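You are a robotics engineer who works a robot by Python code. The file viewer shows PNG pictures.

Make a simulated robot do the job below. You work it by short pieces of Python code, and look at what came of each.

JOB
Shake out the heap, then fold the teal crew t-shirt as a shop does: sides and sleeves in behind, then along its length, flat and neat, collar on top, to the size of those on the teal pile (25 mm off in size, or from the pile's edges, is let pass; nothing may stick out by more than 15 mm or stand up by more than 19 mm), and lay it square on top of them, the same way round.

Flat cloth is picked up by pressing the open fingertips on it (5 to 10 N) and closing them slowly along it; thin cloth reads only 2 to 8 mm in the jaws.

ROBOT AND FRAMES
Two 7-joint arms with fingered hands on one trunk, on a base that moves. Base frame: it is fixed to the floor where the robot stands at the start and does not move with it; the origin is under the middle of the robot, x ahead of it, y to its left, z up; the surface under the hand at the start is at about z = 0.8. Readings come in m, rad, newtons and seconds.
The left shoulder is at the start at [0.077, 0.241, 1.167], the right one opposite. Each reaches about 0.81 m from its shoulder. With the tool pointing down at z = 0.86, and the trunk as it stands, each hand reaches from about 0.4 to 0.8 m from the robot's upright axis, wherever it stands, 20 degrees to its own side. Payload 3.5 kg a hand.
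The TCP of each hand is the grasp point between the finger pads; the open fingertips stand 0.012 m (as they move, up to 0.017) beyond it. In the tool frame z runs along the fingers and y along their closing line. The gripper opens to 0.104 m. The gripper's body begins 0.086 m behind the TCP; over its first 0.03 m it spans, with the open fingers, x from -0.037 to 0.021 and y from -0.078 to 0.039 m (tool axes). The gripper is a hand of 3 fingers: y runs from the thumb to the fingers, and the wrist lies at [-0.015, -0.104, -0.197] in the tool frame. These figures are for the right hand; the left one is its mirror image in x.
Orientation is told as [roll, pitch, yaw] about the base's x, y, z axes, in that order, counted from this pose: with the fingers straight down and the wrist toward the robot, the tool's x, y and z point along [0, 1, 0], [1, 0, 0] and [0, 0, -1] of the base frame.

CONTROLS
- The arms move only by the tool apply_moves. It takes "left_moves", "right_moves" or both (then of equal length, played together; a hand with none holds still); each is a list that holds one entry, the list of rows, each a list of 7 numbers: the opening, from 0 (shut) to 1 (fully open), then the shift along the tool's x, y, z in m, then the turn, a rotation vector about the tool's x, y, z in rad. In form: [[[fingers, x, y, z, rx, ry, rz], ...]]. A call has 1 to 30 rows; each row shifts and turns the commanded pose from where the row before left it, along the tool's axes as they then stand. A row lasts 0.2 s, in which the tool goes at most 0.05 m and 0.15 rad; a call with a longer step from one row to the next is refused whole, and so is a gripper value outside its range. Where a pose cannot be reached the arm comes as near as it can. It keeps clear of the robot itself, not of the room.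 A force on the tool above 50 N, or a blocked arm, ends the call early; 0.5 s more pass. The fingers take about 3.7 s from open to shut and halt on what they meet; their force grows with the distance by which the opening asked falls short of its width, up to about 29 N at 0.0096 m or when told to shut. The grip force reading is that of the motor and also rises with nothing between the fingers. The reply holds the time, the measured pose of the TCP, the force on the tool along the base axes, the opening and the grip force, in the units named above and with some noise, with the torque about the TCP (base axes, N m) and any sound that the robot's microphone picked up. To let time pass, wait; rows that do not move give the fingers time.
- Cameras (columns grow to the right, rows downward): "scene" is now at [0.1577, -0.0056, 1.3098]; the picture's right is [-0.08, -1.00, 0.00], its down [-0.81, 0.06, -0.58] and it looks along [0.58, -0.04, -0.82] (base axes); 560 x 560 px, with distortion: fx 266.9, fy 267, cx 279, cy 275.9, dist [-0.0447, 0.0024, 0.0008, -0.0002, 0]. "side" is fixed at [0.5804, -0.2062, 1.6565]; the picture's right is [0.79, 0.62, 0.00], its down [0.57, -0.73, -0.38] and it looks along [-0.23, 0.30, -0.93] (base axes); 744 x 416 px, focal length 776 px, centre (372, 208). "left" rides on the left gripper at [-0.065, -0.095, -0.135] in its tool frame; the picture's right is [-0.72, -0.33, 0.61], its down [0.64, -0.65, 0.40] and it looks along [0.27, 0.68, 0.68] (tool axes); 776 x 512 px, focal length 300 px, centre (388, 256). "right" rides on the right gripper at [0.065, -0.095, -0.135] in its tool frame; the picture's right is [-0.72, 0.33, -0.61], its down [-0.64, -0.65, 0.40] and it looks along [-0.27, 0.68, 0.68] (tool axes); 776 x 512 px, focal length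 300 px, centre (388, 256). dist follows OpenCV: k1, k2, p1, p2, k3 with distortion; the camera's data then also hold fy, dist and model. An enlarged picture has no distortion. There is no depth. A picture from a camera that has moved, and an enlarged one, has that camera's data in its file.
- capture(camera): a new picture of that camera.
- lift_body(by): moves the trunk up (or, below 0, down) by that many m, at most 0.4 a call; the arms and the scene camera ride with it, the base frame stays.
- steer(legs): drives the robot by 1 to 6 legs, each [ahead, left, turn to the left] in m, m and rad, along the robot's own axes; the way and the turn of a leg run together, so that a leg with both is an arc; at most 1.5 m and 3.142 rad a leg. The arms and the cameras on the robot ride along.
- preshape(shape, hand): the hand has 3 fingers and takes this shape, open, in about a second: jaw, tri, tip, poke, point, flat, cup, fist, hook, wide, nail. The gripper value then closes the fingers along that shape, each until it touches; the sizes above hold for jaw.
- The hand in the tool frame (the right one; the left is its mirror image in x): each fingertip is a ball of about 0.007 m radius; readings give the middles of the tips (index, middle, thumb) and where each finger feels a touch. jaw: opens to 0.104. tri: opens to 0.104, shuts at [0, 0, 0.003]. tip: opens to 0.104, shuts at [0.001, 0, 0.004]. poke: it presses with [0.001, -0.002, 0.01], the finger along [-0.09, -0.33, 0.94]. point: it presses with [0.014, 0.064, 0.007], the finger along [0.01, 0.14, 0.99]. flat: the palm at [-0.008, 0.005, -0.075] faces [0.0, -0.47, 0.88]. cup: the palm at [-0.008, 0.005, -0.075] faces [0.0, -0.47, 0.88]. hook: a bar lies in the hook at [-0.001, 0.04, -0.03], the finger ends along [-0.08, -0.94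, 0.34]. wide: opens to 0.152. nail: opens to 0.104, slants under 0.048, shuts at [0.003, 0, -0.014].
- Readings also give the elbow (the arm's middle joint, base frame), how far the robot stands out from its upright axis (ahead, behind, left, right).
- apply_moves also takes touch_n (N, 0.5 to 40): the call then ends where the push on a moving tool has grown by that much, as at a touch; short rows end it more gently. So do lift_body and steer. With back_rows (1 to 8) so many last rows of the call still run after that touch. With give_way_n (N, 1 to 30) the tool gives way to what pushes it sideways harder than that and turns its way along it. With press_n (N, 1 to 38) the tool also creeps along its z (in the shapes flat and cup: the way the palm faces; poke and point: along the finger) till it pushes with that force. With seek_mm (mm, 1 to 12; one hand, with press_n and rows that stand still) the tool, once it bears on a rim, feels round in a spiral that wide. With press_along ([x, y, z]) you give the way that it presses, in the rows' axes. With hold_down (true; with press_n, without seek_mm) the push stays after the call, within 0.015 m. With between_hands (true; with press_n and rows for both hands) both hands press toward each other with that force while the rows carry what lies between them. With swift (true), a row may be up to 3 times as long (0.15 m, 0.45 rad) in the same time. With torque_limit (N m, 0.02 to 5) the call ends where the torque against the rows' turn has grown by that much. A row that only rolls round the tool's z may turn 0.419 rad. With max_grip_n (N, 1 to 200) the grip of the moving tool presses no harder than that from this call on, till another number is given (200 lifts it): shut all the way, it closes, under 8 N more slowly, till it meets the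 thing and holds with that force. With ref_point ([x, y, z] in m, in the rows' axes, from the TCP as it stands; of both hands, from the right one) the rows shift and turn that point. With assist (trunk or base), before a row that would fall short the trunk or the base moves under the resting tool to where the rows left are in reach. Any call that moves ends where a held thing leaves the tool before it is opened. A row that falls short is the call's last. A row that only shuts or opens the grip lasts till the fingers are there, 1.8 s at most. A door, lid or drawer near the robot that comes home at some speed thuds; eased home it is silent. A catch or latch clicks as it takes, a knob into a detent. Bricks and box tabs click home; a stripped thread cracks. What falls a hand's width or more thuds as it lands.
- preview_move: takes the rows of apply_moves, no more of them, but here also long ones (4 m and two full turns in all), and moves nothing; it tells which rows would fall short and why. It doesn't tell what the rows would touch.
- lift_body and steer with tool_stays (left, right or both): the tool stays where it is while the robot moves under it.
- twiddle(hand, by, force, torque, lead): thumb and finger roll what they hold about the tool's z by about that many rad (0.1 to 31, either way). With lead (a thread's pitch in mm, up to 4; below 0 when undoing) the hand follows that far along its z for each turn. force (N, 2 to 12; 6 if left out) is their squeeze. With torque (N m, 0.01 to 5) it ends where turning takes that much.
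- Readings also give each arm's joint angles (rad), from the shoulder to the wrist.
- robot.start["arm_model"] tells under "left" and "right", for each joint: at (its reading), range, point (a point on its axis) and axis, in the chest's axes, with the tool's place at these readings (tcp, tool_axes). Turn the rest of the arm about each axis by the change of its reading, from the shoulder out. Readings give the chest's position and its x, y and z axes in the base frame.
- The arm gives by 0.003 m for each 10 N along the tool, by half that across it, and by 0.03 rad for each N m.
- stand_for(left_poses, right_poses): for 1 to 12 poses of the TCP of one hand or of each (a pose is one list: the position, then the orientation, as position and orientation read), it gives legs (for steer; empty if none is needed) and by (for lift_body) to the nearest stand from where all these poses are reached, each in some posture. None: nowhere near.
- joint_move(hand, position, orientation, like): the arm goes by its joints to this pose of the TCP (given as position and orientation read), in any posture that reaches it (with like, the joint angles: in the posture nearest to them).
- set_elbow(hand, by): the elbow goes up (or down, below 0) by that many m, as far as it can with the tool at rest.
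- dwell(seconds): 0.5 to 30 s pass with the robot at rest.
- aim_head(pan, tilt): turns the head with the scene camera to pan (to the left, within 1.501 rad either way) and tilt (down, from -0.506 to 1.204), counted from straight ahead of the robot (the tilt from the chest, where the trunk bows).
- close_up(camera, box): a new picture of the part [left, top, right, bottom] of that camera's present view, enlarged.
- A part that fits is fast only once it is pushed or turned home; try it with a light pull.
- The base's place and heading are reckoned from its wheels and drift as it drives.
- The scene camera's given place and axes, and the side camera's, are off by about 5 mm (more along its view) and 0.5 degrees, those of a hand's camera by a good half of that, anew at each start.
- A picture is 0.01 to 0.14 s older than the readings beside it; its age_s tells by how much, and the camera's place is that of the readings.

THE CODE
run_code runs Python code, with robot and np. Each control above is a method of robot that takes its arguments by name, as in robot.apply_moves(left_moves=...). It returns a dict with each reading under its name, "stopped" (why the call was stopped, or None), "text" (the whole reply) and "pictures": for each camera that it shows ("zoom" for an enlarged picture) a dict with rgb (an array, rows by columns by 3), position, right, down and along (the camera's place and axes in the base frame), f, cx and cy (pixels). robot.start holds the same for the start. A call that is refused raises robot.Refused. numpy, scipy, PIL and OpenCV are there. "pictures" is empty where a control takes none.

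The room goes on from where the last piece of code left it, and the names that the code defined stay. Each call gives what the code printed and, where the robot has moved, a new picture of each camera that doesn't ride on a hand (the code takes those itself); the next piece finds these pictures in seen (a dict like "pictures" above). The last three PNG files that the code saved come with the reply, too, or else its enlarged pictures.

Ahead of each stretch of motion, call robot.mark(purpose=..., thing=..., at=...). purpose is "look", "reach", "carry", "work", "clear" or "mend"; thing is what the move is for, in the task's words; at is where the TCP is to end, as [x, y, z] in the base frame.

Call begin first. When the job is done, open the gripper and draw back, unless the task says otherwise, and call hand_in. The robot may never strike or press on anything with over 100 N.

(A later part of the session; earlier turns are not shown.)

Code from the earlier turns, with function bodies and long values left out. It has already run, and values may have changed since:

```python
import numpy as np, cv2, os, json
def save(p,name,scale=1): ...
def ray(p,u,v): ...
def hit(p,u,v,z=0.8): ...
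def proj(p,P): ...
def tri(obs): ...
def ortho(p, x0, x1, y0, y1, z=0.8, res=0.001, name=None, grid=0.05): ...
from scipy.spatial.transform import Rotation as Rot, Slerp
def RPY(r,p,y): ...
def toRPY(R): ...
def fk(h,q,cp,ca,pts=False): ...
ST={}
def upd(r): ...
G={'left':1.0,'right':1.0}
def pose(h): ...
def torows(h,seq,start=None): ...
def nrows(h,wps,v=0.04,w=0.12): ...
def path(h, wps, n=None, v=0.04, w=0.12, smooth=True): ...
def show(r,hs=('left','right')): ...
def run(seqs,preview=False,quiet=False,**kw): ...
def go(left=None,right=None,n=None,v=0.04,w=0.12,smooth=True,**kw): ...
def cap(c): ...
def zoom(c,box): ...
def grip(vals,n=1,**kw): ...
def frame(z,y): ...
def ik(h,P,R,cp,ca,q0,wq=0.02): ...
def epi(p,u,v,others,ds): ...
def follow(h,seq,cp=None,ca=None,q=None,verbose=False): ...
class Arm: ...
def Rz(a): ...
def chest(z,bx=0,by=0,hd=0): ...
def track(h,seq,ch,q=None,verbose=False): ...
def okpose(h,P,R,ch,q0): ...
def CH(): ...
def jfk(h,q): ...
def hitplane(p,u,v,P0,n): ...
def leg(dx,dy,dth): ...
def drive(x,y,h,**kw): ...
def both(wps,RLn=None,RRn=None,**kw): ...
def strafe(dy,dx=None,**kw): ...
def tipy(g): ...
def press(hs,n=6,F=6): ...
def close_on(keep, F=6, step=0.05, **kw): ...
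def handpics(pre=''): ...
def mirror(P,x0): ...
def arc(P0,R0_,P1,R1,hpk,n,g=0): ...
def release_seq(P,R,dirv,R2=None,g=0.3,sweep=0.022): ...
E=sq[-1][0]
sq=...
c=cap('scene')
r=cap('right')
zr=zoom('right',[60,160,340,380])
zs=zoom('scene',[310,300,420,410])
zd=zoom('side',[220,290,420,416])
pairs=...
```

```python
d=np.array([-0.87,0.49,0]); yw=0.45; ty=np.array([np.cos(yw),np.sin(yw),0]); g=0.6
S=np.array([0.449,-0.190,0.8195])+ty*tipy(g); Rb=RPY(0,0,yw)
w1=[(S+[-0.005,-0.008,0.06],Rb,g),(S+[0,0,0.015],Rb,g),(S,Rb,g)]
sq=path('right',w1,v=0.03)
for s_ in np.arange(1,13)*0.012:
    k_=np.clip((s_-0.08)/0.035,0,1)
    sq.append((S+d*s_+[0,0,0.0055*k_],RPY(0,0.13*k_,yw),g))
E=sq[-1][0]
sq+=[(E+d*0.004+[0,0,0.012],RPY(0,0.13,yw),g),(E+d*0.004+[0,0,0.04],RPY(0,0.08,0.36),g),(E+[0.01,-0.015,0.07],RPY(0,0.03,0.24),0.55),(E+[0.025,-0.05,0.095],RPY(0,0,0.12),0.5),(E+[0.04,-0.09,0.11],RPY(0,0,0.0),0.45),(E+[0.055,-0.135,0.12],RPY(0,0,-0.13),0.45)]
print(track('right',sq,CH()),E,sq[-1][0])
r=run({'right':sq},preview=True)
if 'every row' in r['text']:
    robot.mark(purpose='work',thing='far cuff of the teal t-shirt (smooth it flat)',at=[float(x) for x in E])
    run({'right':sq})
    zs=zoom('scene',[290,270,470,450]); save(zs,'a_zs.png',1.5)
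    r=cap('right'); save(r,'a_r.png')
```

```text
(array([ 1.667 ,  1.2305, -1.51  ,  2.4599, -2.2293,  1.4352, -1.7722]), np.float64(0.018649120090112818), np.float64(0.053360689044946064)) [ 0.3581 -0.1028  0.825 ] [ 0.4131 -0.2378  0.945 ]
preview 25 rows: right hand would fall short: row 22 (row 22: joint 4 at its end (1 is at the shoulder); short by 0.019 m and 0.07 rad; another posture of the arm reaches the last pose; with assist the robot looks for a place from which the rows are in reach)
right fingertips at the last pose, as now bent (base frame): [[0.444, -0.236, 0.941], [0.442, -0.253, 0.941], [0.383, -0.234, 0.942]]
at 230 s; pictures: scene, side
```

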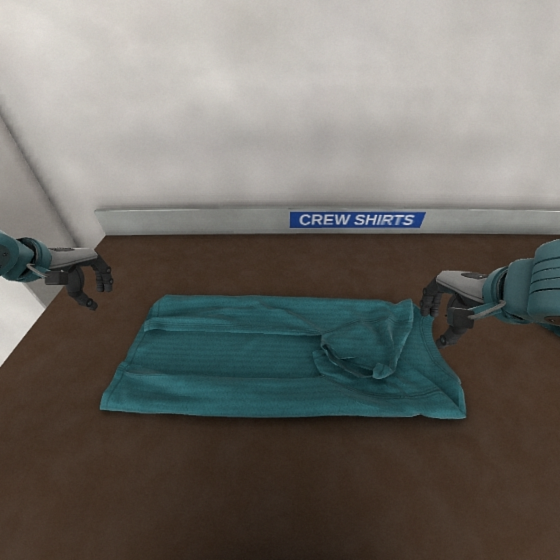

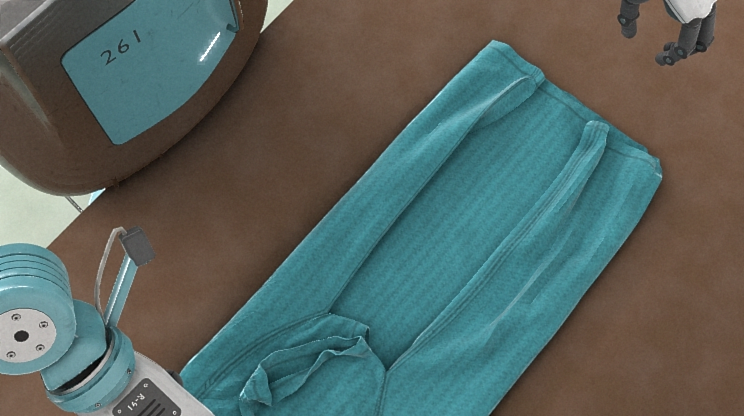

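```python
sq=sq[:-4]+[(E+[0.025,-0.015,0.065],RPY(0,0.08,0.26),0.55),(E+[0.05,-0.05,0.087],RPY(0,0.05,0.15),0.5),(E+[0.065,-0.09,0.105],RPY(0,0.02,0.03),0.45),(E+[0.07,-0.135,0.12],RPY(0,0,-0.1),0.45)]
print(track('right',sq,CH()),E,sq[-1][0])
r=run({'right':sq},preview=True)
if 'every row' in r['text']:
    robot.mark(purpose='work',thing='far cuff of the teal t-shirt (smooth it flat)',at=[float(x) for x in E])
    run({'right':sq})
    zs=zoom('scene',[290,270,470,450]); save(zs,'a_zs.png',1.5)
    r=cap('right'); save(r,'a_r.png')
```

```text
(array([ 1.6704,  1.2122, -1.5116,  2.401 , -2.2187,  1.3938, -1.83  ]), np.float64(0.007426323828995374), np.float64(0.11225917569107668)) [ 0.3581 -0.1028  0.825 ] [ 0.4281 -0.2378  0.945 ]
preview 25 rows: every row is in reach
right fingertips at the last pose, as now bent (base frame): [[0.459, -0.235, 0.941], [0.457, -0.252, 0.941], [0.398, -0.235, 0.942]]
t 235.9 stopped: None
right [0.4282, -0.2382, 0.9457] [0.009, -0.003, -0.101] F [0.1, 0.1, -0.1] w 0.0451 gf 0.0 q [1.592, 1.216, -1.424, 2.402, -2.224, 1.407, -1.847]
  > right joints allow a turn about the tool's z of: [5.236, -0.698]
  > stops so far: 2
at 236 s; pictures: scene, side, a_zs.png, a_r.png
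```

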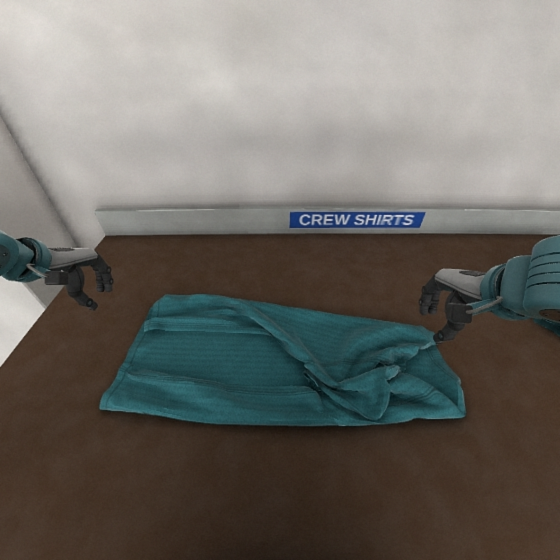

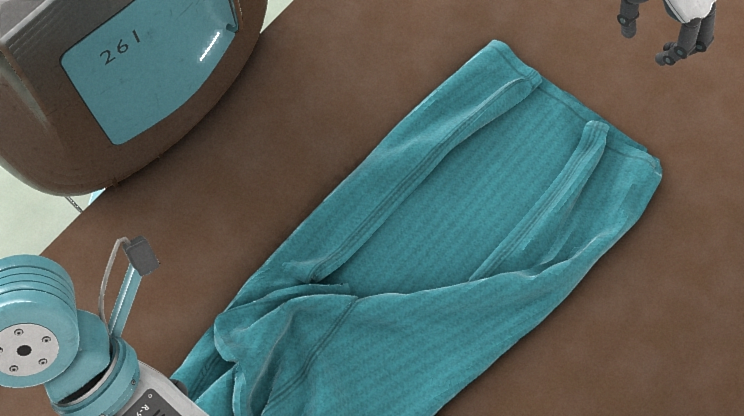

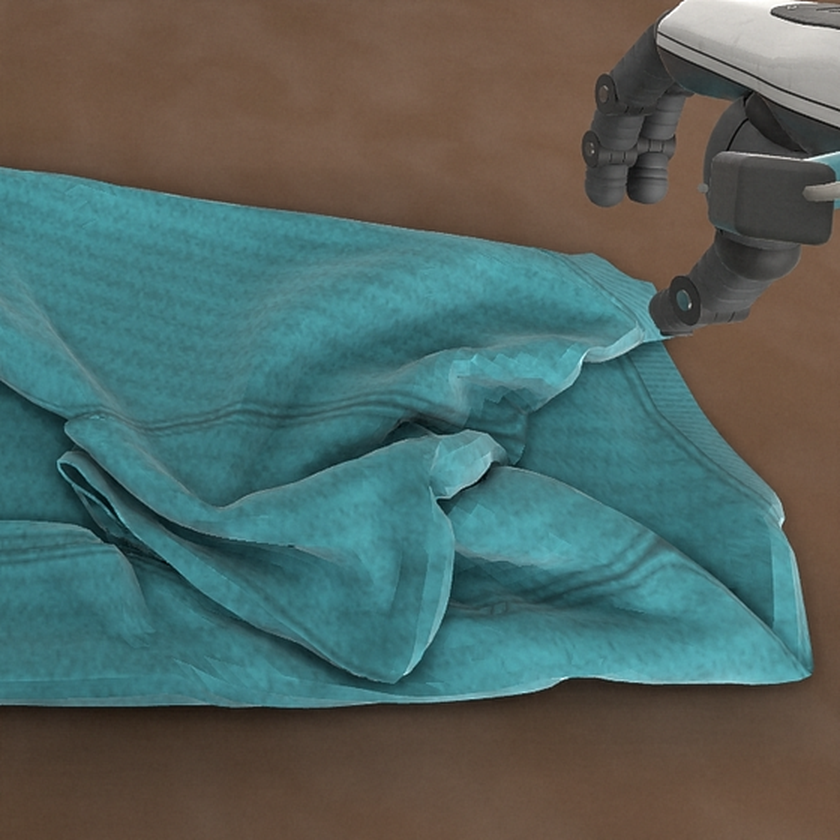

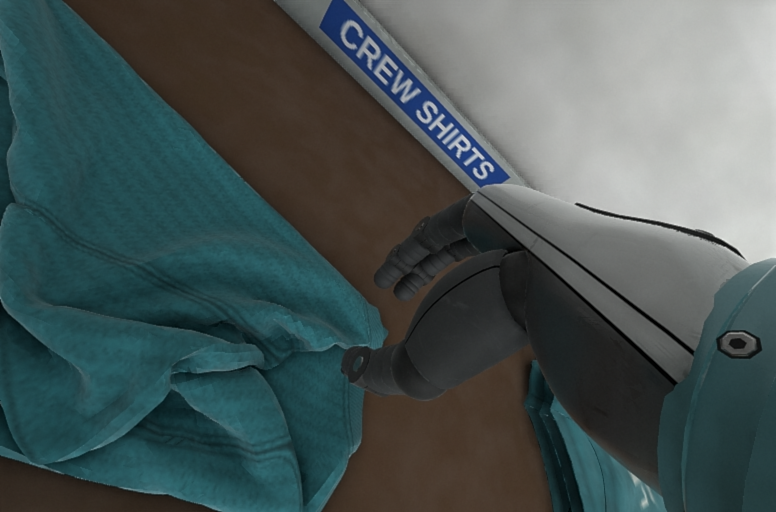

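```python
print(pose('right')[0],pose('left')[0],ST['robot x, y, heading'],G)
zs=zoom('scene',[200,230,480,510]); ortho(zs,0.25,0.70,-0.40,0.15,z=0.812,res=0.0006,name='a_o.png')
c=cap('scene'); ortho(c,0.25,0.75,-0.42,0.42,z=0.808,name='a_o2.png')
s=cap('side'); ortho(s,0.25,0.75,-0.42,0.42,z=0.808,name='a_o3.png')
```

```text
[ 0.4282 -0.2382  0.9457] [0.5232 0.3729 0.9239] [-0.0181, 0.0324, -0.028] {'left': 0.3, 'right': 0.45}
at 236 s; pictures: a_o.png, a_o2.png, a_o3.png
```

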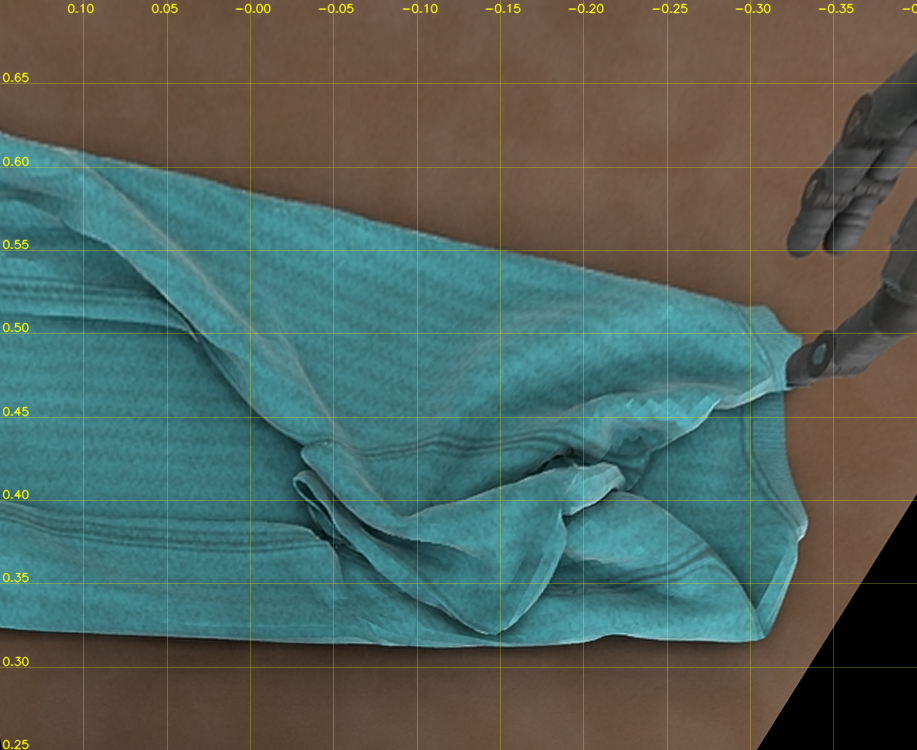

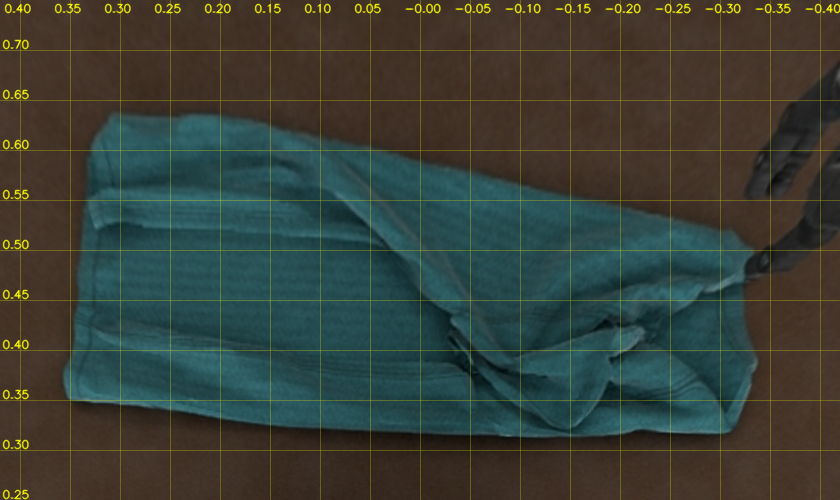

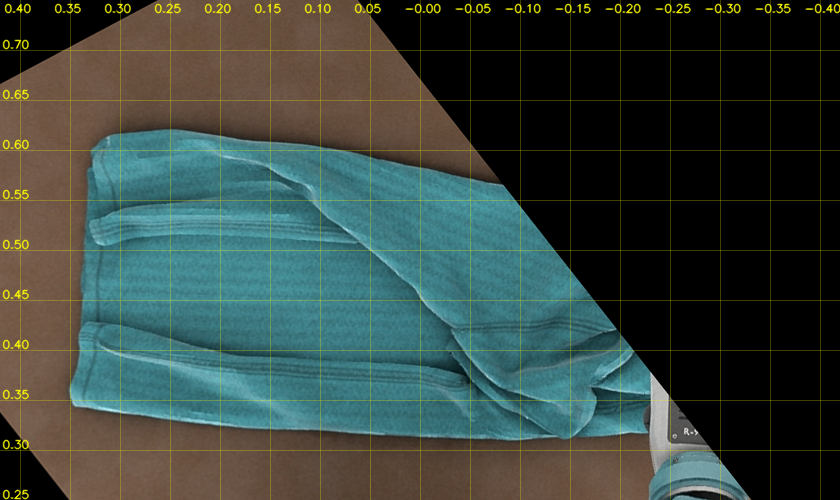

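```python
zr=zoom('right',[0,230,330,500]); save(zr,'a_zr.png',1.5)
zs=zoom('scene',[295,320,425,450]); save(zs,'a_zs.png',1.5)
zd=zoom('side',[170,270,400,416]); save(zd,'a_zd.png',1.5)
```

```text
at 236 s; pictures: a_zr.png, a_zs.png, a_zd.png
```

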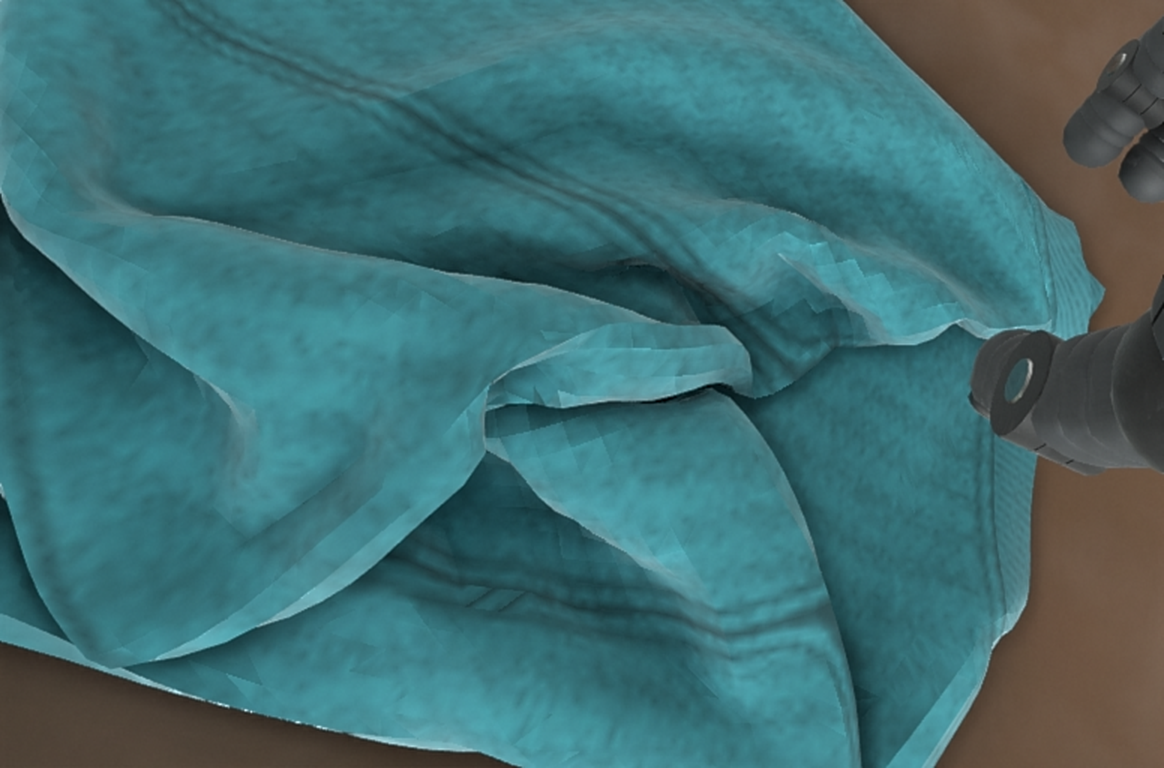

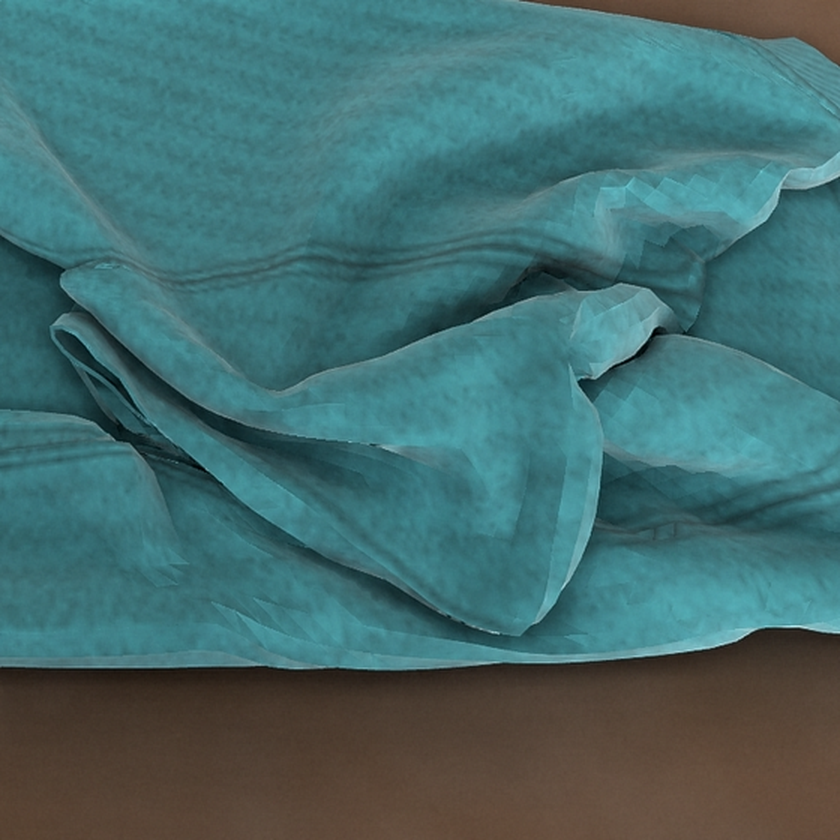

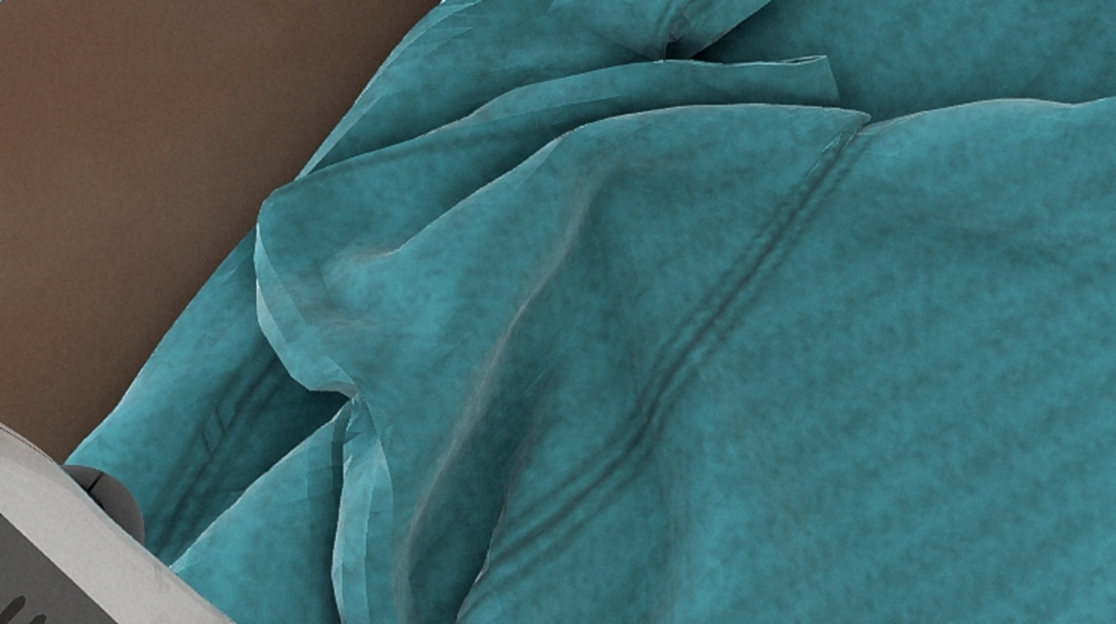

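```python
def T3(**kw):
    return tri([(globals()[k_],v[0]/1.5,v[1]/1.5) for k_,v in kw.items()])
print('cuff top corner',T3(zr=(115,667),zs=(522,634),zd=(270,193)))
print('kink',T3(zr=(488,395),zs=(574,365),zd=(356,395)))
print('ridge top end',T3(zr=(722,326),zs=(640,286)))
print('cuff low',T3(zs=(55,325),zd=(825,56)))
print('armpit',T3(zs=(65,272),zd=(868,117)))
print('ridge valley',T3(zr=(135,213),zs=(278,391),zd=(590,190)))
print('near seam mark',T3(zr=(497,599),zs=(660,531),zd=(217,432)))
print('fold mark',T3(zr=(240,420),zs=(395,450),zd=(385,255)))
print('near sleeve ridge',T3(zr=(712,390),zs=(668,334)))
```

```text
cuff top corner (array([ 0.3178, -0.1441,  0.8223]), array([0.0033, 0.0017, 0.0017]))
kink (array([ 0.3765, -0.1688,  0.854 ]), array([0.0034, 0.0011, 0.0025]))
ridge top end (array([ 0.4129, -0.2043,  0.8352]), array([0.0043, 0.0043]))
cuff low (array([ 0.4064, -0.0275,  0.8244]), array([0.0013, 0.0013]))
armpit (array([ 0.4251, -0.0328,  0.8222]), array([0.0014, 0.0014]))
ridge valley (array([ 0.3832, -0.0915,  0.8289]), array([0.0026, 0.0017, 0.0031]))
near seam mark (array([ 0.3462, -0.196 ,  0.8126]), array([0.0032, 0.0008, 0.0027]))
fold mark (array([ 0.3589, -0.1302,  0.8299]), array([0.0014, 0.0111, 0.0111]))
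near sleeve ridge (array([ 0.4013, -0.2122,  0.825 ]), array([0.0035, 0.0035]))
at 236 s; pictures: none, as the robot has not moved
```

```python
Pg=np.array([0.350,-0.156,0.826]); Rg=RPY(0,0,-1.25)
for Rg in [RPY(0,0,-1.25),RPY(0.15,0,-1.25),RPY(-0.15,0,-1.25)]:
    w=[(Pg+[0.02,-0.015,0.07],Rg,0.5),(Pg+[0,0,0.03],Rg,0.5),(Pg,Rg,0.5)]
    sq=path('right',w,v=0.03)
    print(Rg[:,2].round(2),track('right',sq,CH()))
    r=run({'right':sq},preview=True)
track('right',sq,CH(),verbose=True)
```

```text
[ 0.  0. -1.] (array([ 1.91  ,  0.3113, -2.2204,  2.2186, -1.8206,  1.6488,  0.0075]), np.float64(5.4500711087076635e-05), np.float64(0.29470743007269373))
preview 13 rows: every row is in reach
right fingertips at the last pose, as now bent (base frame): [[0.365, -0.182, 0.821], [0.349, -0.189, 0.821], [0.341, -0.129, 0.822]]
[ 0.14  0.05 -0.99] (array([ 1.8983,  0.3139, -2.2543,  2.314 , -1.9633,  1.6712,  0.19  ]), np.float64(0.005120657880206358), np.float64(0.1993030708452248))
preview 13 rows: every row is in reach
right fingertips at the last pose, as now bent (base frame): [[0.365, -0.182, 0.822], [0.35, -0.189, 0.82], [0.341, -0.129, 0.822]]
[-0.14 -0.05 -0.99] (array([ 1.9149,  0.2898, -2.2062,  2.1078, -1.6852,  1.6441, -0.1696]), np.float64(0.0002530967284128541), np.float64(0.3594206692918491))
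preview 13 rows: every row is in reach
right fingertips at the last pose, as now bent (base frame): [[0.364, -0.183, 0.821], [0.349, -0.19, 0.823], [0.34, -0.129, 0.822]]
[ 0.42 -0.23  0.94] [ 1.61  1.15 -1.46  2.42 -2.25  1.53 -1.69] 0.0 wrist(chest) [ 0.28 -0.25  0.04] elbow [ 0.17 -0.5   0.01]
[ 0.42 -0.23  0.94] [ 1.65  1.07 -1.52  2.43 -2.26  1.64 -1.53] 0.0 wrist(chest) [ 0.27 -0.23  0.03] elbow [ 0.19 -0.49  0.01]
[ 0.41 -0.22  0.93] [ 1.71  1.   -1.6   2.43 -2.24  1.73 -1.36] 0.0 wrist(chest) [ 0.27 -0.21  0.03] elbow [ 0.21 -0.48  0.02]
[ 0.41 -0.21  0.93] [ 1.79  0.91 -1.71  2.41 -2.18  1.79 -1.18] 0.0 wrist(chest) [ 0.28 -0.19  0.02] elbow [ 0.22 -0.46  0.04]
[ 0.4  -0.21  0.92] [ 1.88  0.82 -1.82  2.38 -2.1   1.81 -0.99] 0.0 wrist(chest) [ 0.28 -0.17  0.02] elbow [ 0.24 -0.44  0.06]
[ 0.39 -0.2   0.92] [ 1.96  0.72 -1.93  2.35 -2.    1.8  -0.82] 0.0 wrist(chest) [ 0.28 -0.15  0.01] elbow [ 0.25 -0.42  0.08]
[ 0.39 -0.19  0.91] [ 2.02  0.63 -2.01  2.31 -1.89  1.78 -0.67] 0.0 wrist(chest) [ 0.29 -0.13  0.01] elbow [ 0.26 -0.4   0.1 ]
[ 0.38 -0.19  0.91] [ 2.06  0.54 -2.07  2.26 -1.78  1.75 -0.54] 0.0 wrist(chest) [ 0.29 -0.12  0.01] elbow [ 0.27 -0.37  0.12]
[ 0.38 -0.18  0.9 ] [ 2.08  0.47 -2.1   2.21 -1.68  1.73 -0.43] 0.0 wrist(chest) [ 0.3  -0.11  0.  ] elbow [ 0.27 -0.35  0.12]
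[ 0.37 -0.17  0.89] [ 2.08  0.4  -2.13  2.16 -1.6   1.71 -0.33] 0.0 wrist(chest) [ 0.31 -0.09 -0.01] elbow [ 0.28 -0.34  0.13]
[ 0.36 -0.16  0.88] [ 2.05  0.35 -2.16  2.15 -1.59  1.68 -0.25] 0.0 wrist(chest) [ 0.31 -0.08 -0.02] elbow [ 0.29 -0.32  0.12]
[ 0.35 -0.16  0.85] [ 1.99  0.31 -2.18  2.14 -1.62  1.66 -0.2 ] 0.0 wrist(chest) [ 0.3  -0.08 -0.05] elbow [ 0.3  -0.31  0.1 ]
[ 0.35 -0.16  0.83] [ 1.91  0.29 -2.21  2.11 -1.69  1.64 -0.17] 0.0 wrist(chest) [ 0.3  -0.08 -0.08] elbow [ 0.3  -0.3   0.08]
at 236 s; pictures: scene, side
```

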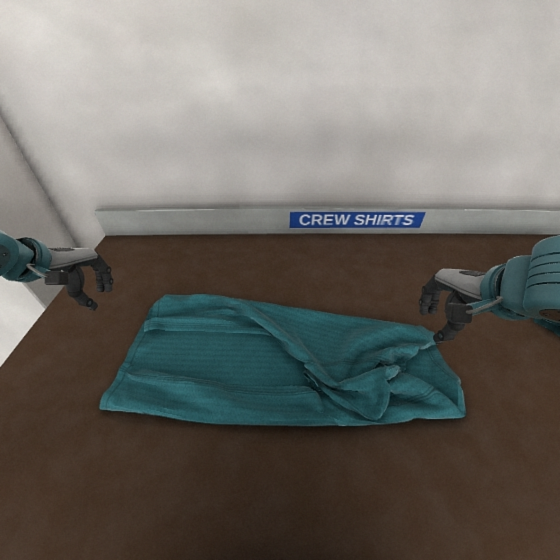

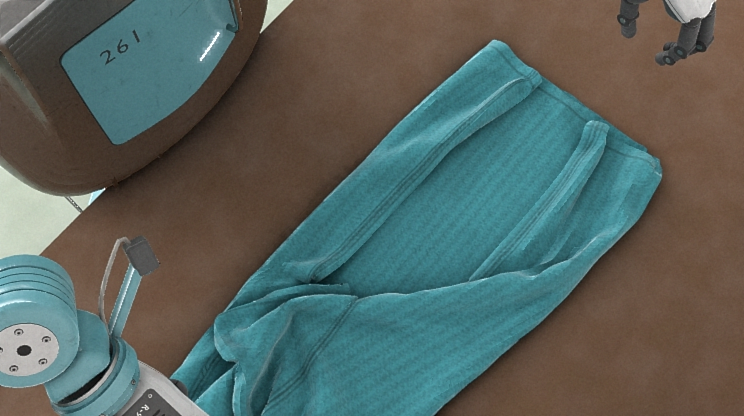

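```python
Rg=RPY(-0.08,0,-1.25)
w=[(Pg+[0.02,-0.015,0.07],Rg,0.5),(Pg+[0,0,0.03],Rg,0.5),(Pg,Rg,0.5)]
robot.mark(purpose='mend',thing='far sleeve of the teal t-shirt (dragged too far in)',at=[float(x) for x in Pg])
run({'right':path('right',w,v=0.03)})
r=cap('right'); save(r,'a_r.png')
zs=zoom('scene',[295,320,445,470]); save(zs,'a_zs.png',1.3)
```

```text
t 239.0 stopped: None
right [0.3499, -0.1567, 0.8249] [-0.082, -0.005, -1.25] F [0.2, 0.0, 0.1] w 0.0511 gf 0.1 q [1.827, 0.353, -2.124, 2.161, -1.798, 1.752, -0.106]
  > right joints allow a turn about the tool's z of: [3.84, -2.094]
  > stops so far: 2
at 239 s; pictures: scene, side, a_r.png, a_zs.png
```

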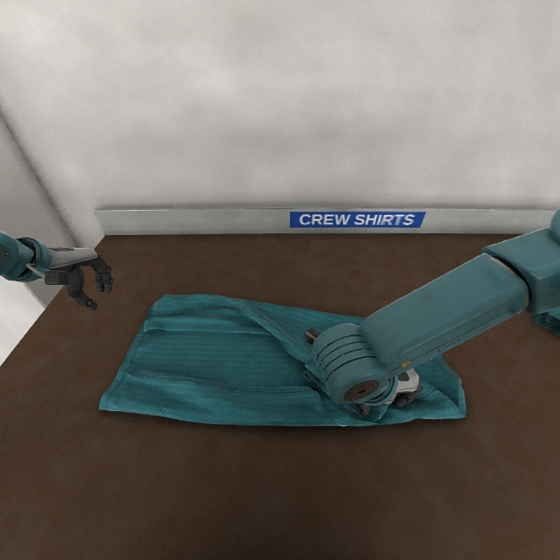

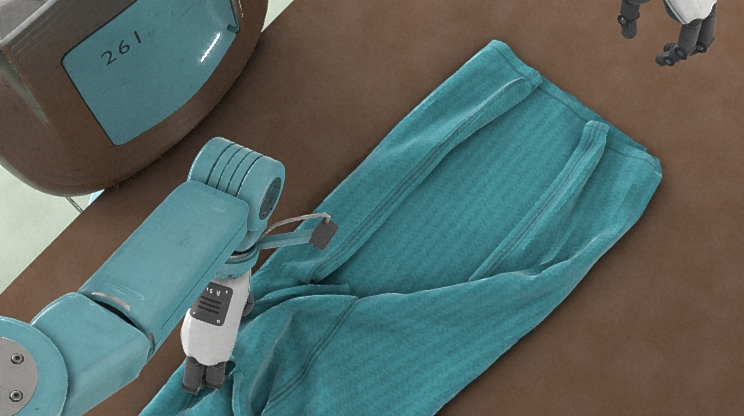

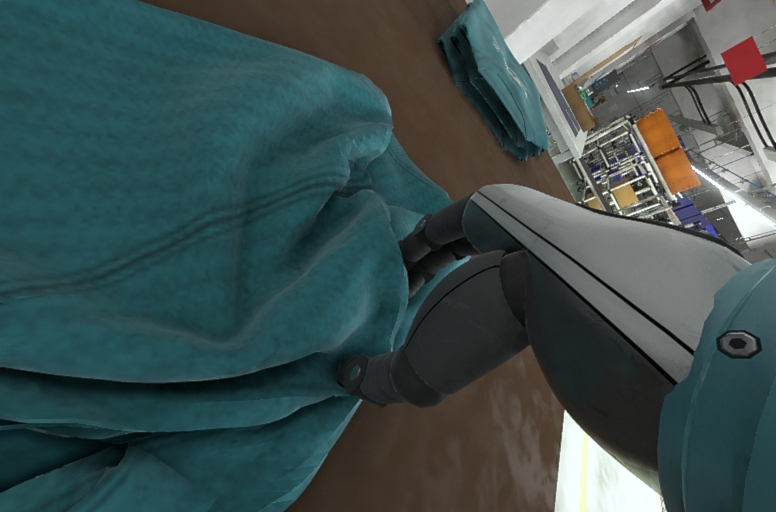

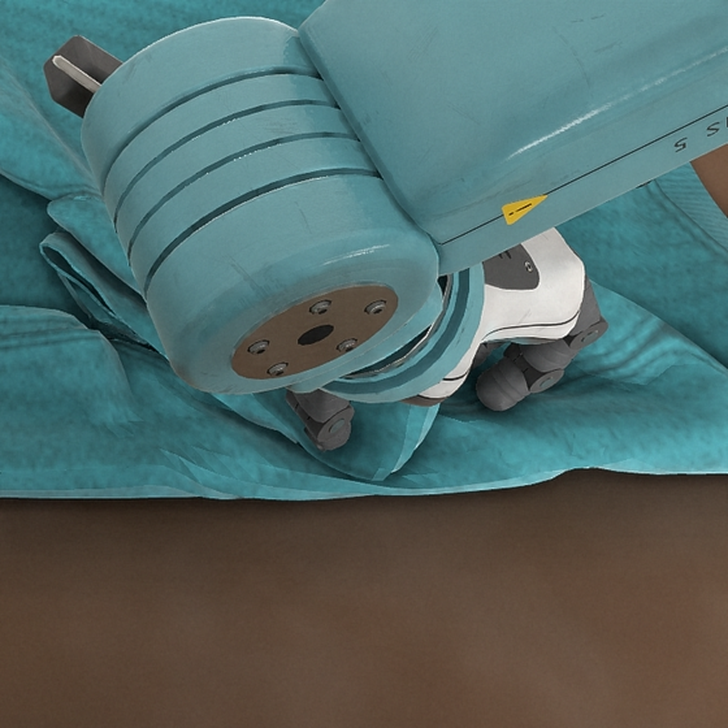

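```python
gs=np.linspace(0.5,0,11)
rows=[[float(gs[i+1]),0,float(-0.6*(tipy(gs[i])-tipy(gs[i+1]))),-0.0002,0,0,0] for i in range(10)]+[[0.0,0,0,0,0,0,0]]*2
r=upd(robot.apply_moves(right_moves=[rows])); G['right']=0.0; show(r,['right'])
P,R=pose('right')
go(right=[(P+[0.012,-0.005,0.03],R,0),(P+[0.06,-0.02,0.085],RPY(0,0,-1.1),0)],v=0.025)
r=cap('right'); save(r,'a_r.png')
zs=zoom('scene',[270,280,470,480]); save(zs,'a_zs.png',1.3)
```

```text
t 241.9 stopped: None
right [0.3449, -0.141, 0.8268] [-0.082, -0.005, -1.248] F [-0.1, -0.3, 0.2] w 0.0067 gf 28.9 q [1.813, 0.305, -2.098, 2.147, -1.768, 1.768, -0.077]
  > left_mean force: [-0.09, 0.63, -0.08]
  > right_mean force: [-0.08, -0.42, 0.17]
  > right joints allow a turn about the tool's z of: [3.665, -2.269]
  > stops so far: 2
t 243.5 stopped: None
right [0.4051, -0.1614, 0.9118] [-0.004, 0.002, -1.1] F [-0.9, 0.2, 0.1] w 0.0041 gf 29.4 q [2.077, 0.454, -2.07, 2.187, -1.766, 1.716, -0.387]
  > right joints allow a turn about the tool's z of: [4.014, -1.92]
  > stops so far: 2
at 244 s; pictures: scene, side, a_r.png, a_zs.png
```

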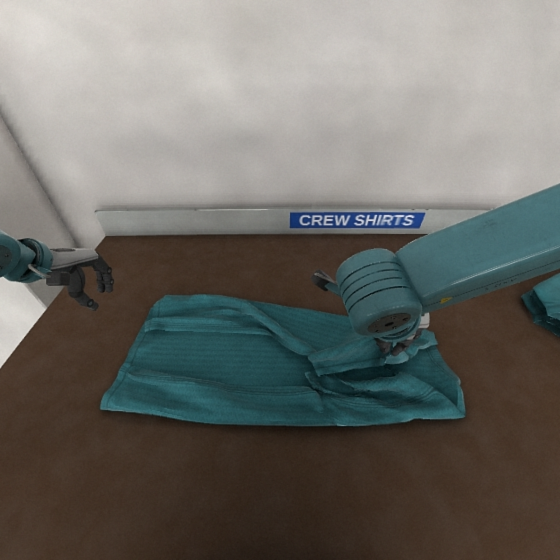

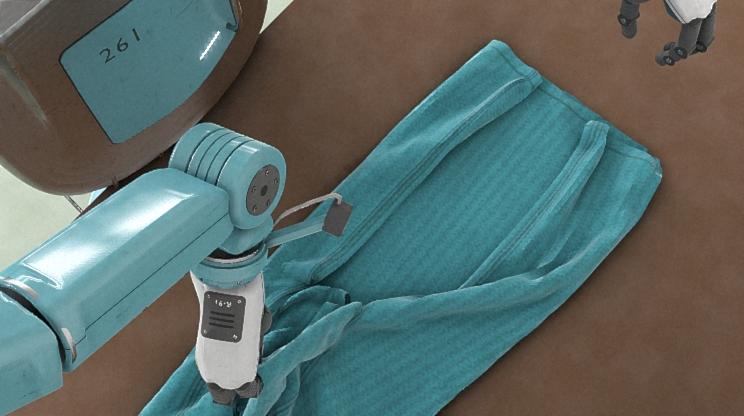

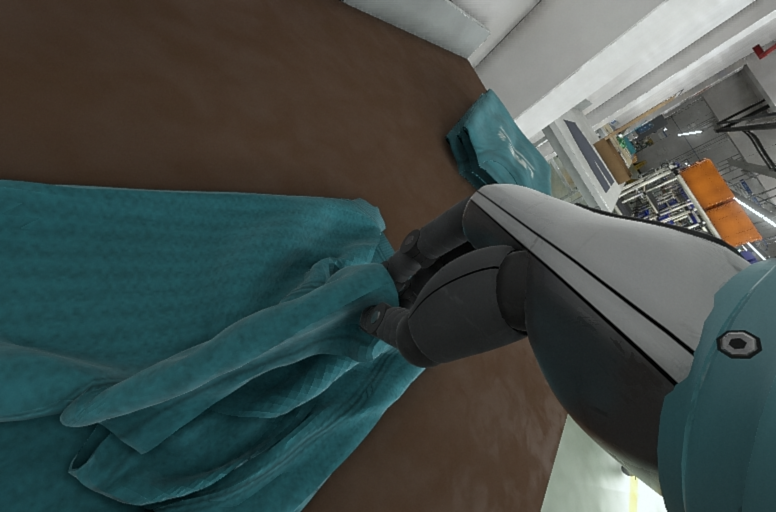

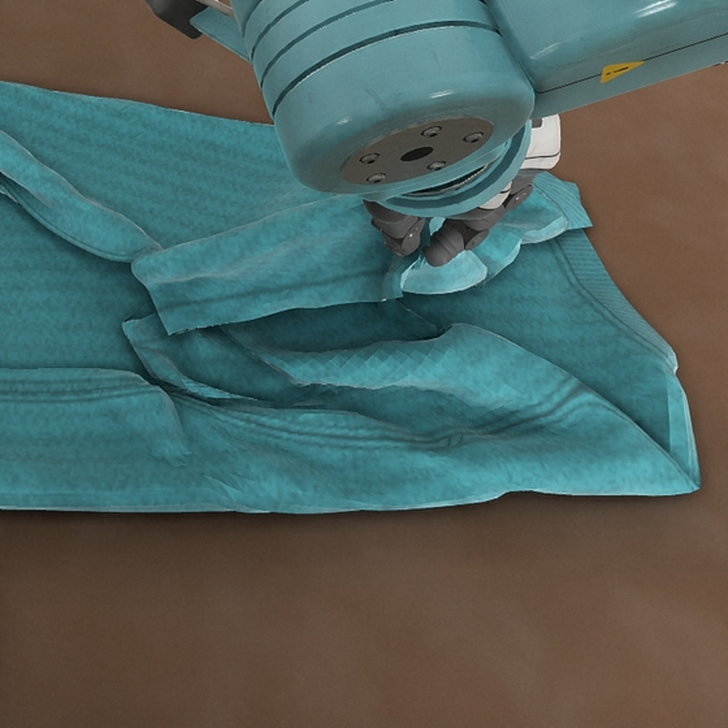

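```python
Ry=lambda a: Rot.from_euler('y',a).as_matrix()
w=[([0.48,-0.175,0.985],Ry(-0.08)@RPY(0,0,-1.0),0),([0.58,-0.19,1.01],Ry(-0.2)@RPY(0,0,-0.9),0),([0.66,-0.2,0.99],Ry(-0.33)@RPY(0,0,-0.85),0),([0.715,-0.205,0.95],Ry(-0.42)@RPY(0,0,-0.8),0)]
sq=path('right',w,v=0.03)
track('right',sq,CH(),verbose=True)
r=run({'right':sq},preview=True)
```

```text
[ 0.42 -0.16  0.93] [ 2.14  0.46 -2.08  2.15 -1.76  1.68 -0.47] 0.0 wrist(chest) [ 0.31 -0.1   0.03] elbow [ 0.26 -0.35  0.14]
[ 0.44 -0.17  0.95] [ 2.19  0.48 -2.08  2.11 -1.76  1.67 -0.56] 0.0 wrist(chest) [ 0.32 -0.11  0.05] elbow [ 0.26 -0.36  0.15]
[ 0.46 -0.17  0.97] [ 2.23  0.5  -2.08  2.07 -1.78  1.66 -0.64] 0.0 wrist(chest) [ 0.33 -0.11  0.07] elbow [ 0.25 -0.36  0.16]
[ 0.49 -0.18  0.98] [ 2.24  0.51 -2.06  2.01 -1.8   1.64 -0.73] 0.0 wrist(chest) [ 0.35 -0.12  0.08] elbow [ 0.24 -0.37  0.16]
[ 0.51 -0.18  0.99] [ 2.23  0.51 -2.05  1.94 -1.85  1.62 -0.81] 0.0 wrist(chest) [ 0.36 -0.12  0.09] elbow [ 0.25 -0.37  0.16]
[ 0.54 -0.18  1.  ] [ 2.21  0.52 -2.04  1.87 -1.91  1.59 -0.88] 0.0 wrist(chest) [ 0.38 -0.13  0.1 ] elbow [ 0.25 -0.37  0.15]
[ 0.57 -0.19  1.  ] [ 2.18  0.51 -2.02  1.79 -1.97  1.56 -0.95] 0.0 wrist(chest) [ 0.4  -0.13  0.1 ] elbow [ 0.25 -0.37  0.15]
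[ 0.59 -0.19  1.01] [ 2.14  0.51 -2.01  1.71 -2.03  1.52 -1.01] 0.0 wrist(chest) [ 0.42 -0.14  0.1 ] elbow [ 0.26 -0.36  0.14]
[ 0.62 -0.19  1.  ] [ 2.09  0.49 -2.    1.62 -2.1   1.47 -1.04] 0.0 wrist(chest) [ 0.44 -0.14  0.09] elbow [ 0.27 -0.36  0.13]
[ 0.64 -0.2   0.99] [ 2.04  0.47 -1.99  1.54 -2.18  1.41 -1.06] 0.0 wrist(chest) [ 0.46 -0.15  0.08] elbow [ 0.28 -0.35  0.12]
[ 0.67 -0.2   0.98] [ 1.98  0.45 -1.98  1.44 -2.25  1.34 -1.08] 0.0 wrist(chest) [ 0.48 -0.15  0.07] elbow [ 0.28 -0.35  0.1 ]
[ 0.69 -0.2   0.97] [ 1.93  0.42 -1.99  1.35 -2.31  1.27 -1.08] 0.0 wrist(chest) [ 0.5  -0.15  0.05] elbow [ 0.29 -0.34  0.09]
[ 0.72 -0.2   0.95] [ 1.87  0.38 -2.    1.24 -2.37  1.19 -1.08] 0.0 wrist(chest) [ 0.52 -0.16  0.03] elbow [ 0.3  -0.33  0.07]
preview 13 rows: every row is in reach
right fingertips at the last pose, as now bent (base frame): [[0.728, -0.207, 0.953], [0.713, -0.219, 0.947], [0.715, -0.202, 0.949]]
at 244 s; pictures: scene, side
```

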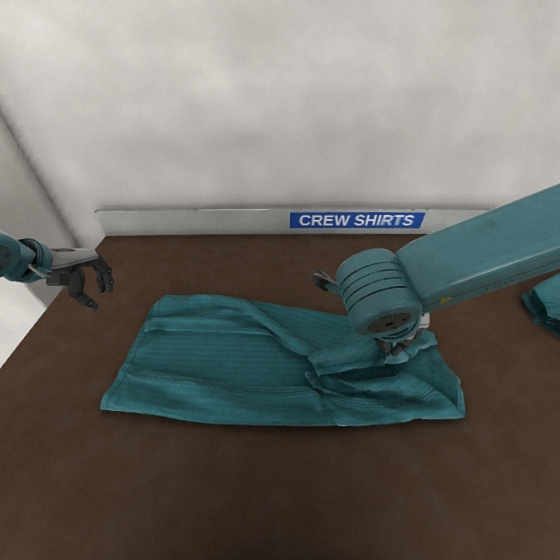

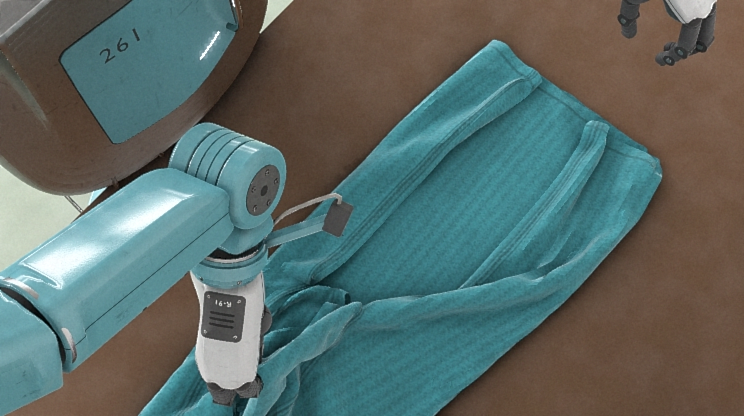

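```python
robot.mark(purpose='mend',thing='far sleeve of the teal t-shirt (lift it back out)',at=[0.715,-0.205,0.95])
run({'right':sq})
r=cap('right'); save(r,'a_r.png')
zs=zoom('scene',[250,240,490,480]); save(zs,'a_zs.png',1.5)
ortho(zs,0.25,0.70,-0.40,0.15,z=0.812,res=0.0006,name='a_o.png')
```

```text
t 247.0 stopped: None
right [0.7152, -0.206, 0.9502] [0.307, -0.295, -0.85] F [-0.7, 0.5, 0.6] w 0.0041 gf 29.7 q [1.936, 0.342, -2.121, 1.234, -2.299, 1.143, -1.025]
  > right joints allow a turn about the tool's z of: [0.873, -1.745]
  > stops so far: 2
at 247 s; pictures: scene, side, a_r.png, a_zs.png, a_o.png
```

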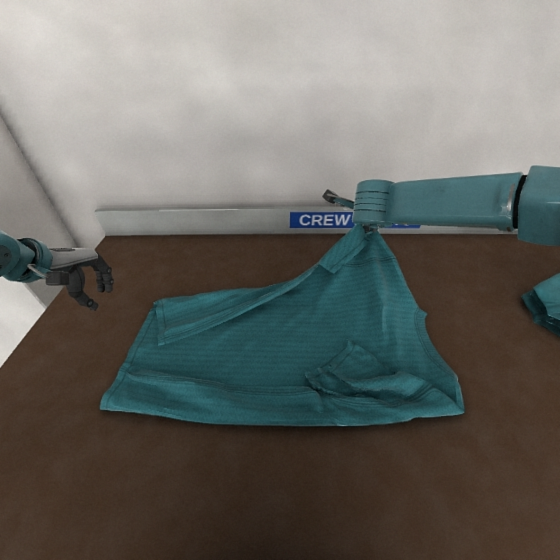

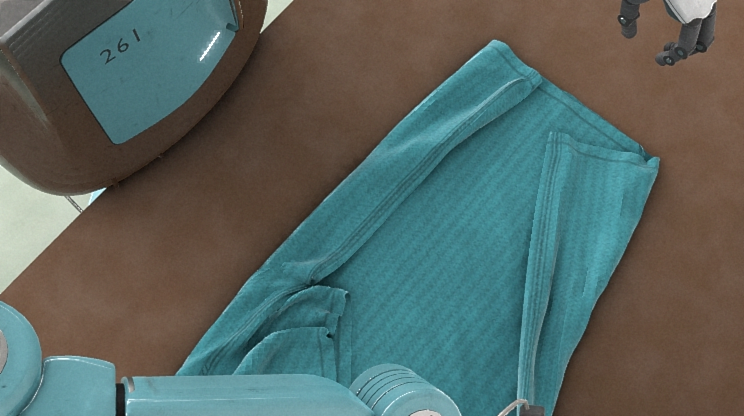

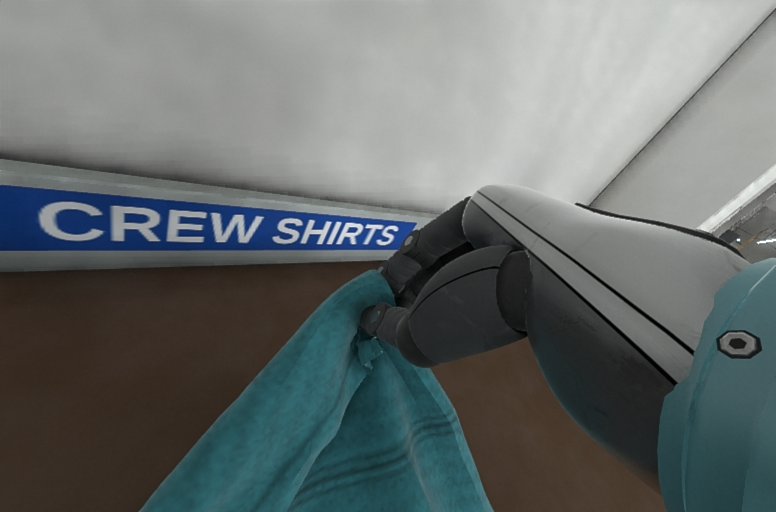

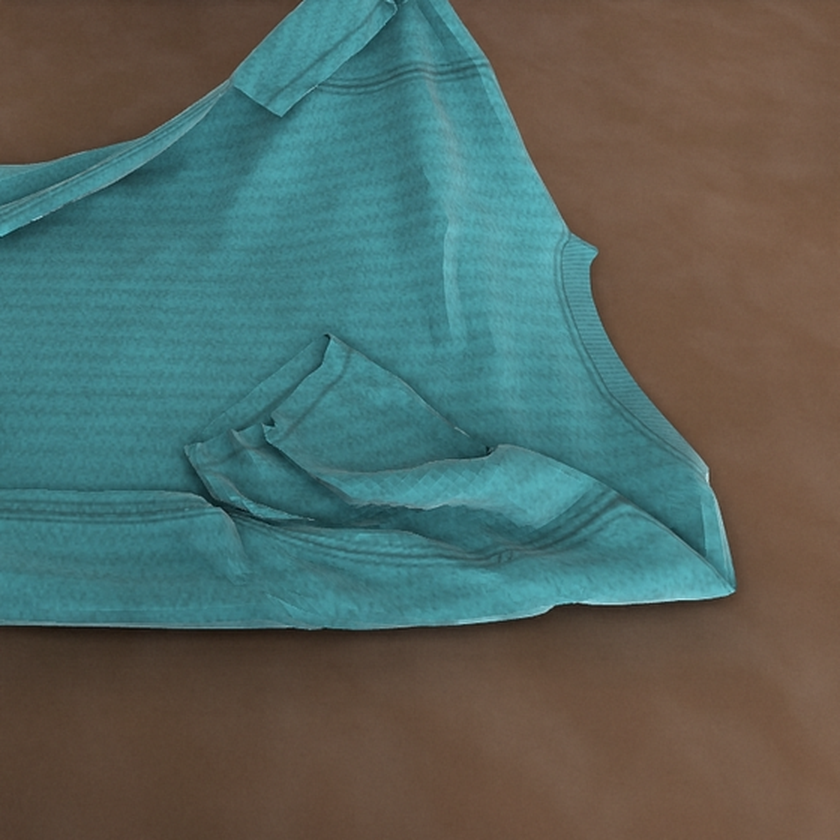

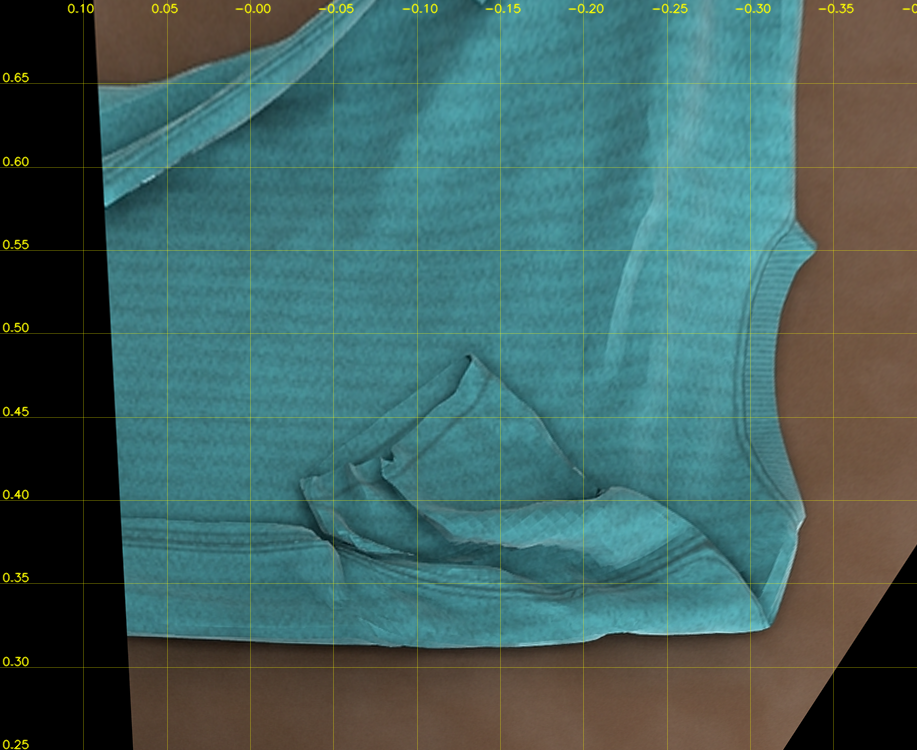

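```python
c=cap('scene'); ortho(c,0.25,0.75,-0.42,0.42,z=0.808,name='a_o2.png')
zs=zoom('scene',[290,320,410,440]); save(zs,'a_zs.png',1.5)
zd=zoom('side',[500,90,700,220]); save(zd,'a_zd.png',1.5)
print(hit(zd,*(np.array([290,230])/1.5),0.81))
```

```text
[0.476  0.2664 0.81  ]
at 247 s; pictures: a_o2.png, a_zs.png, a_zd.png
```

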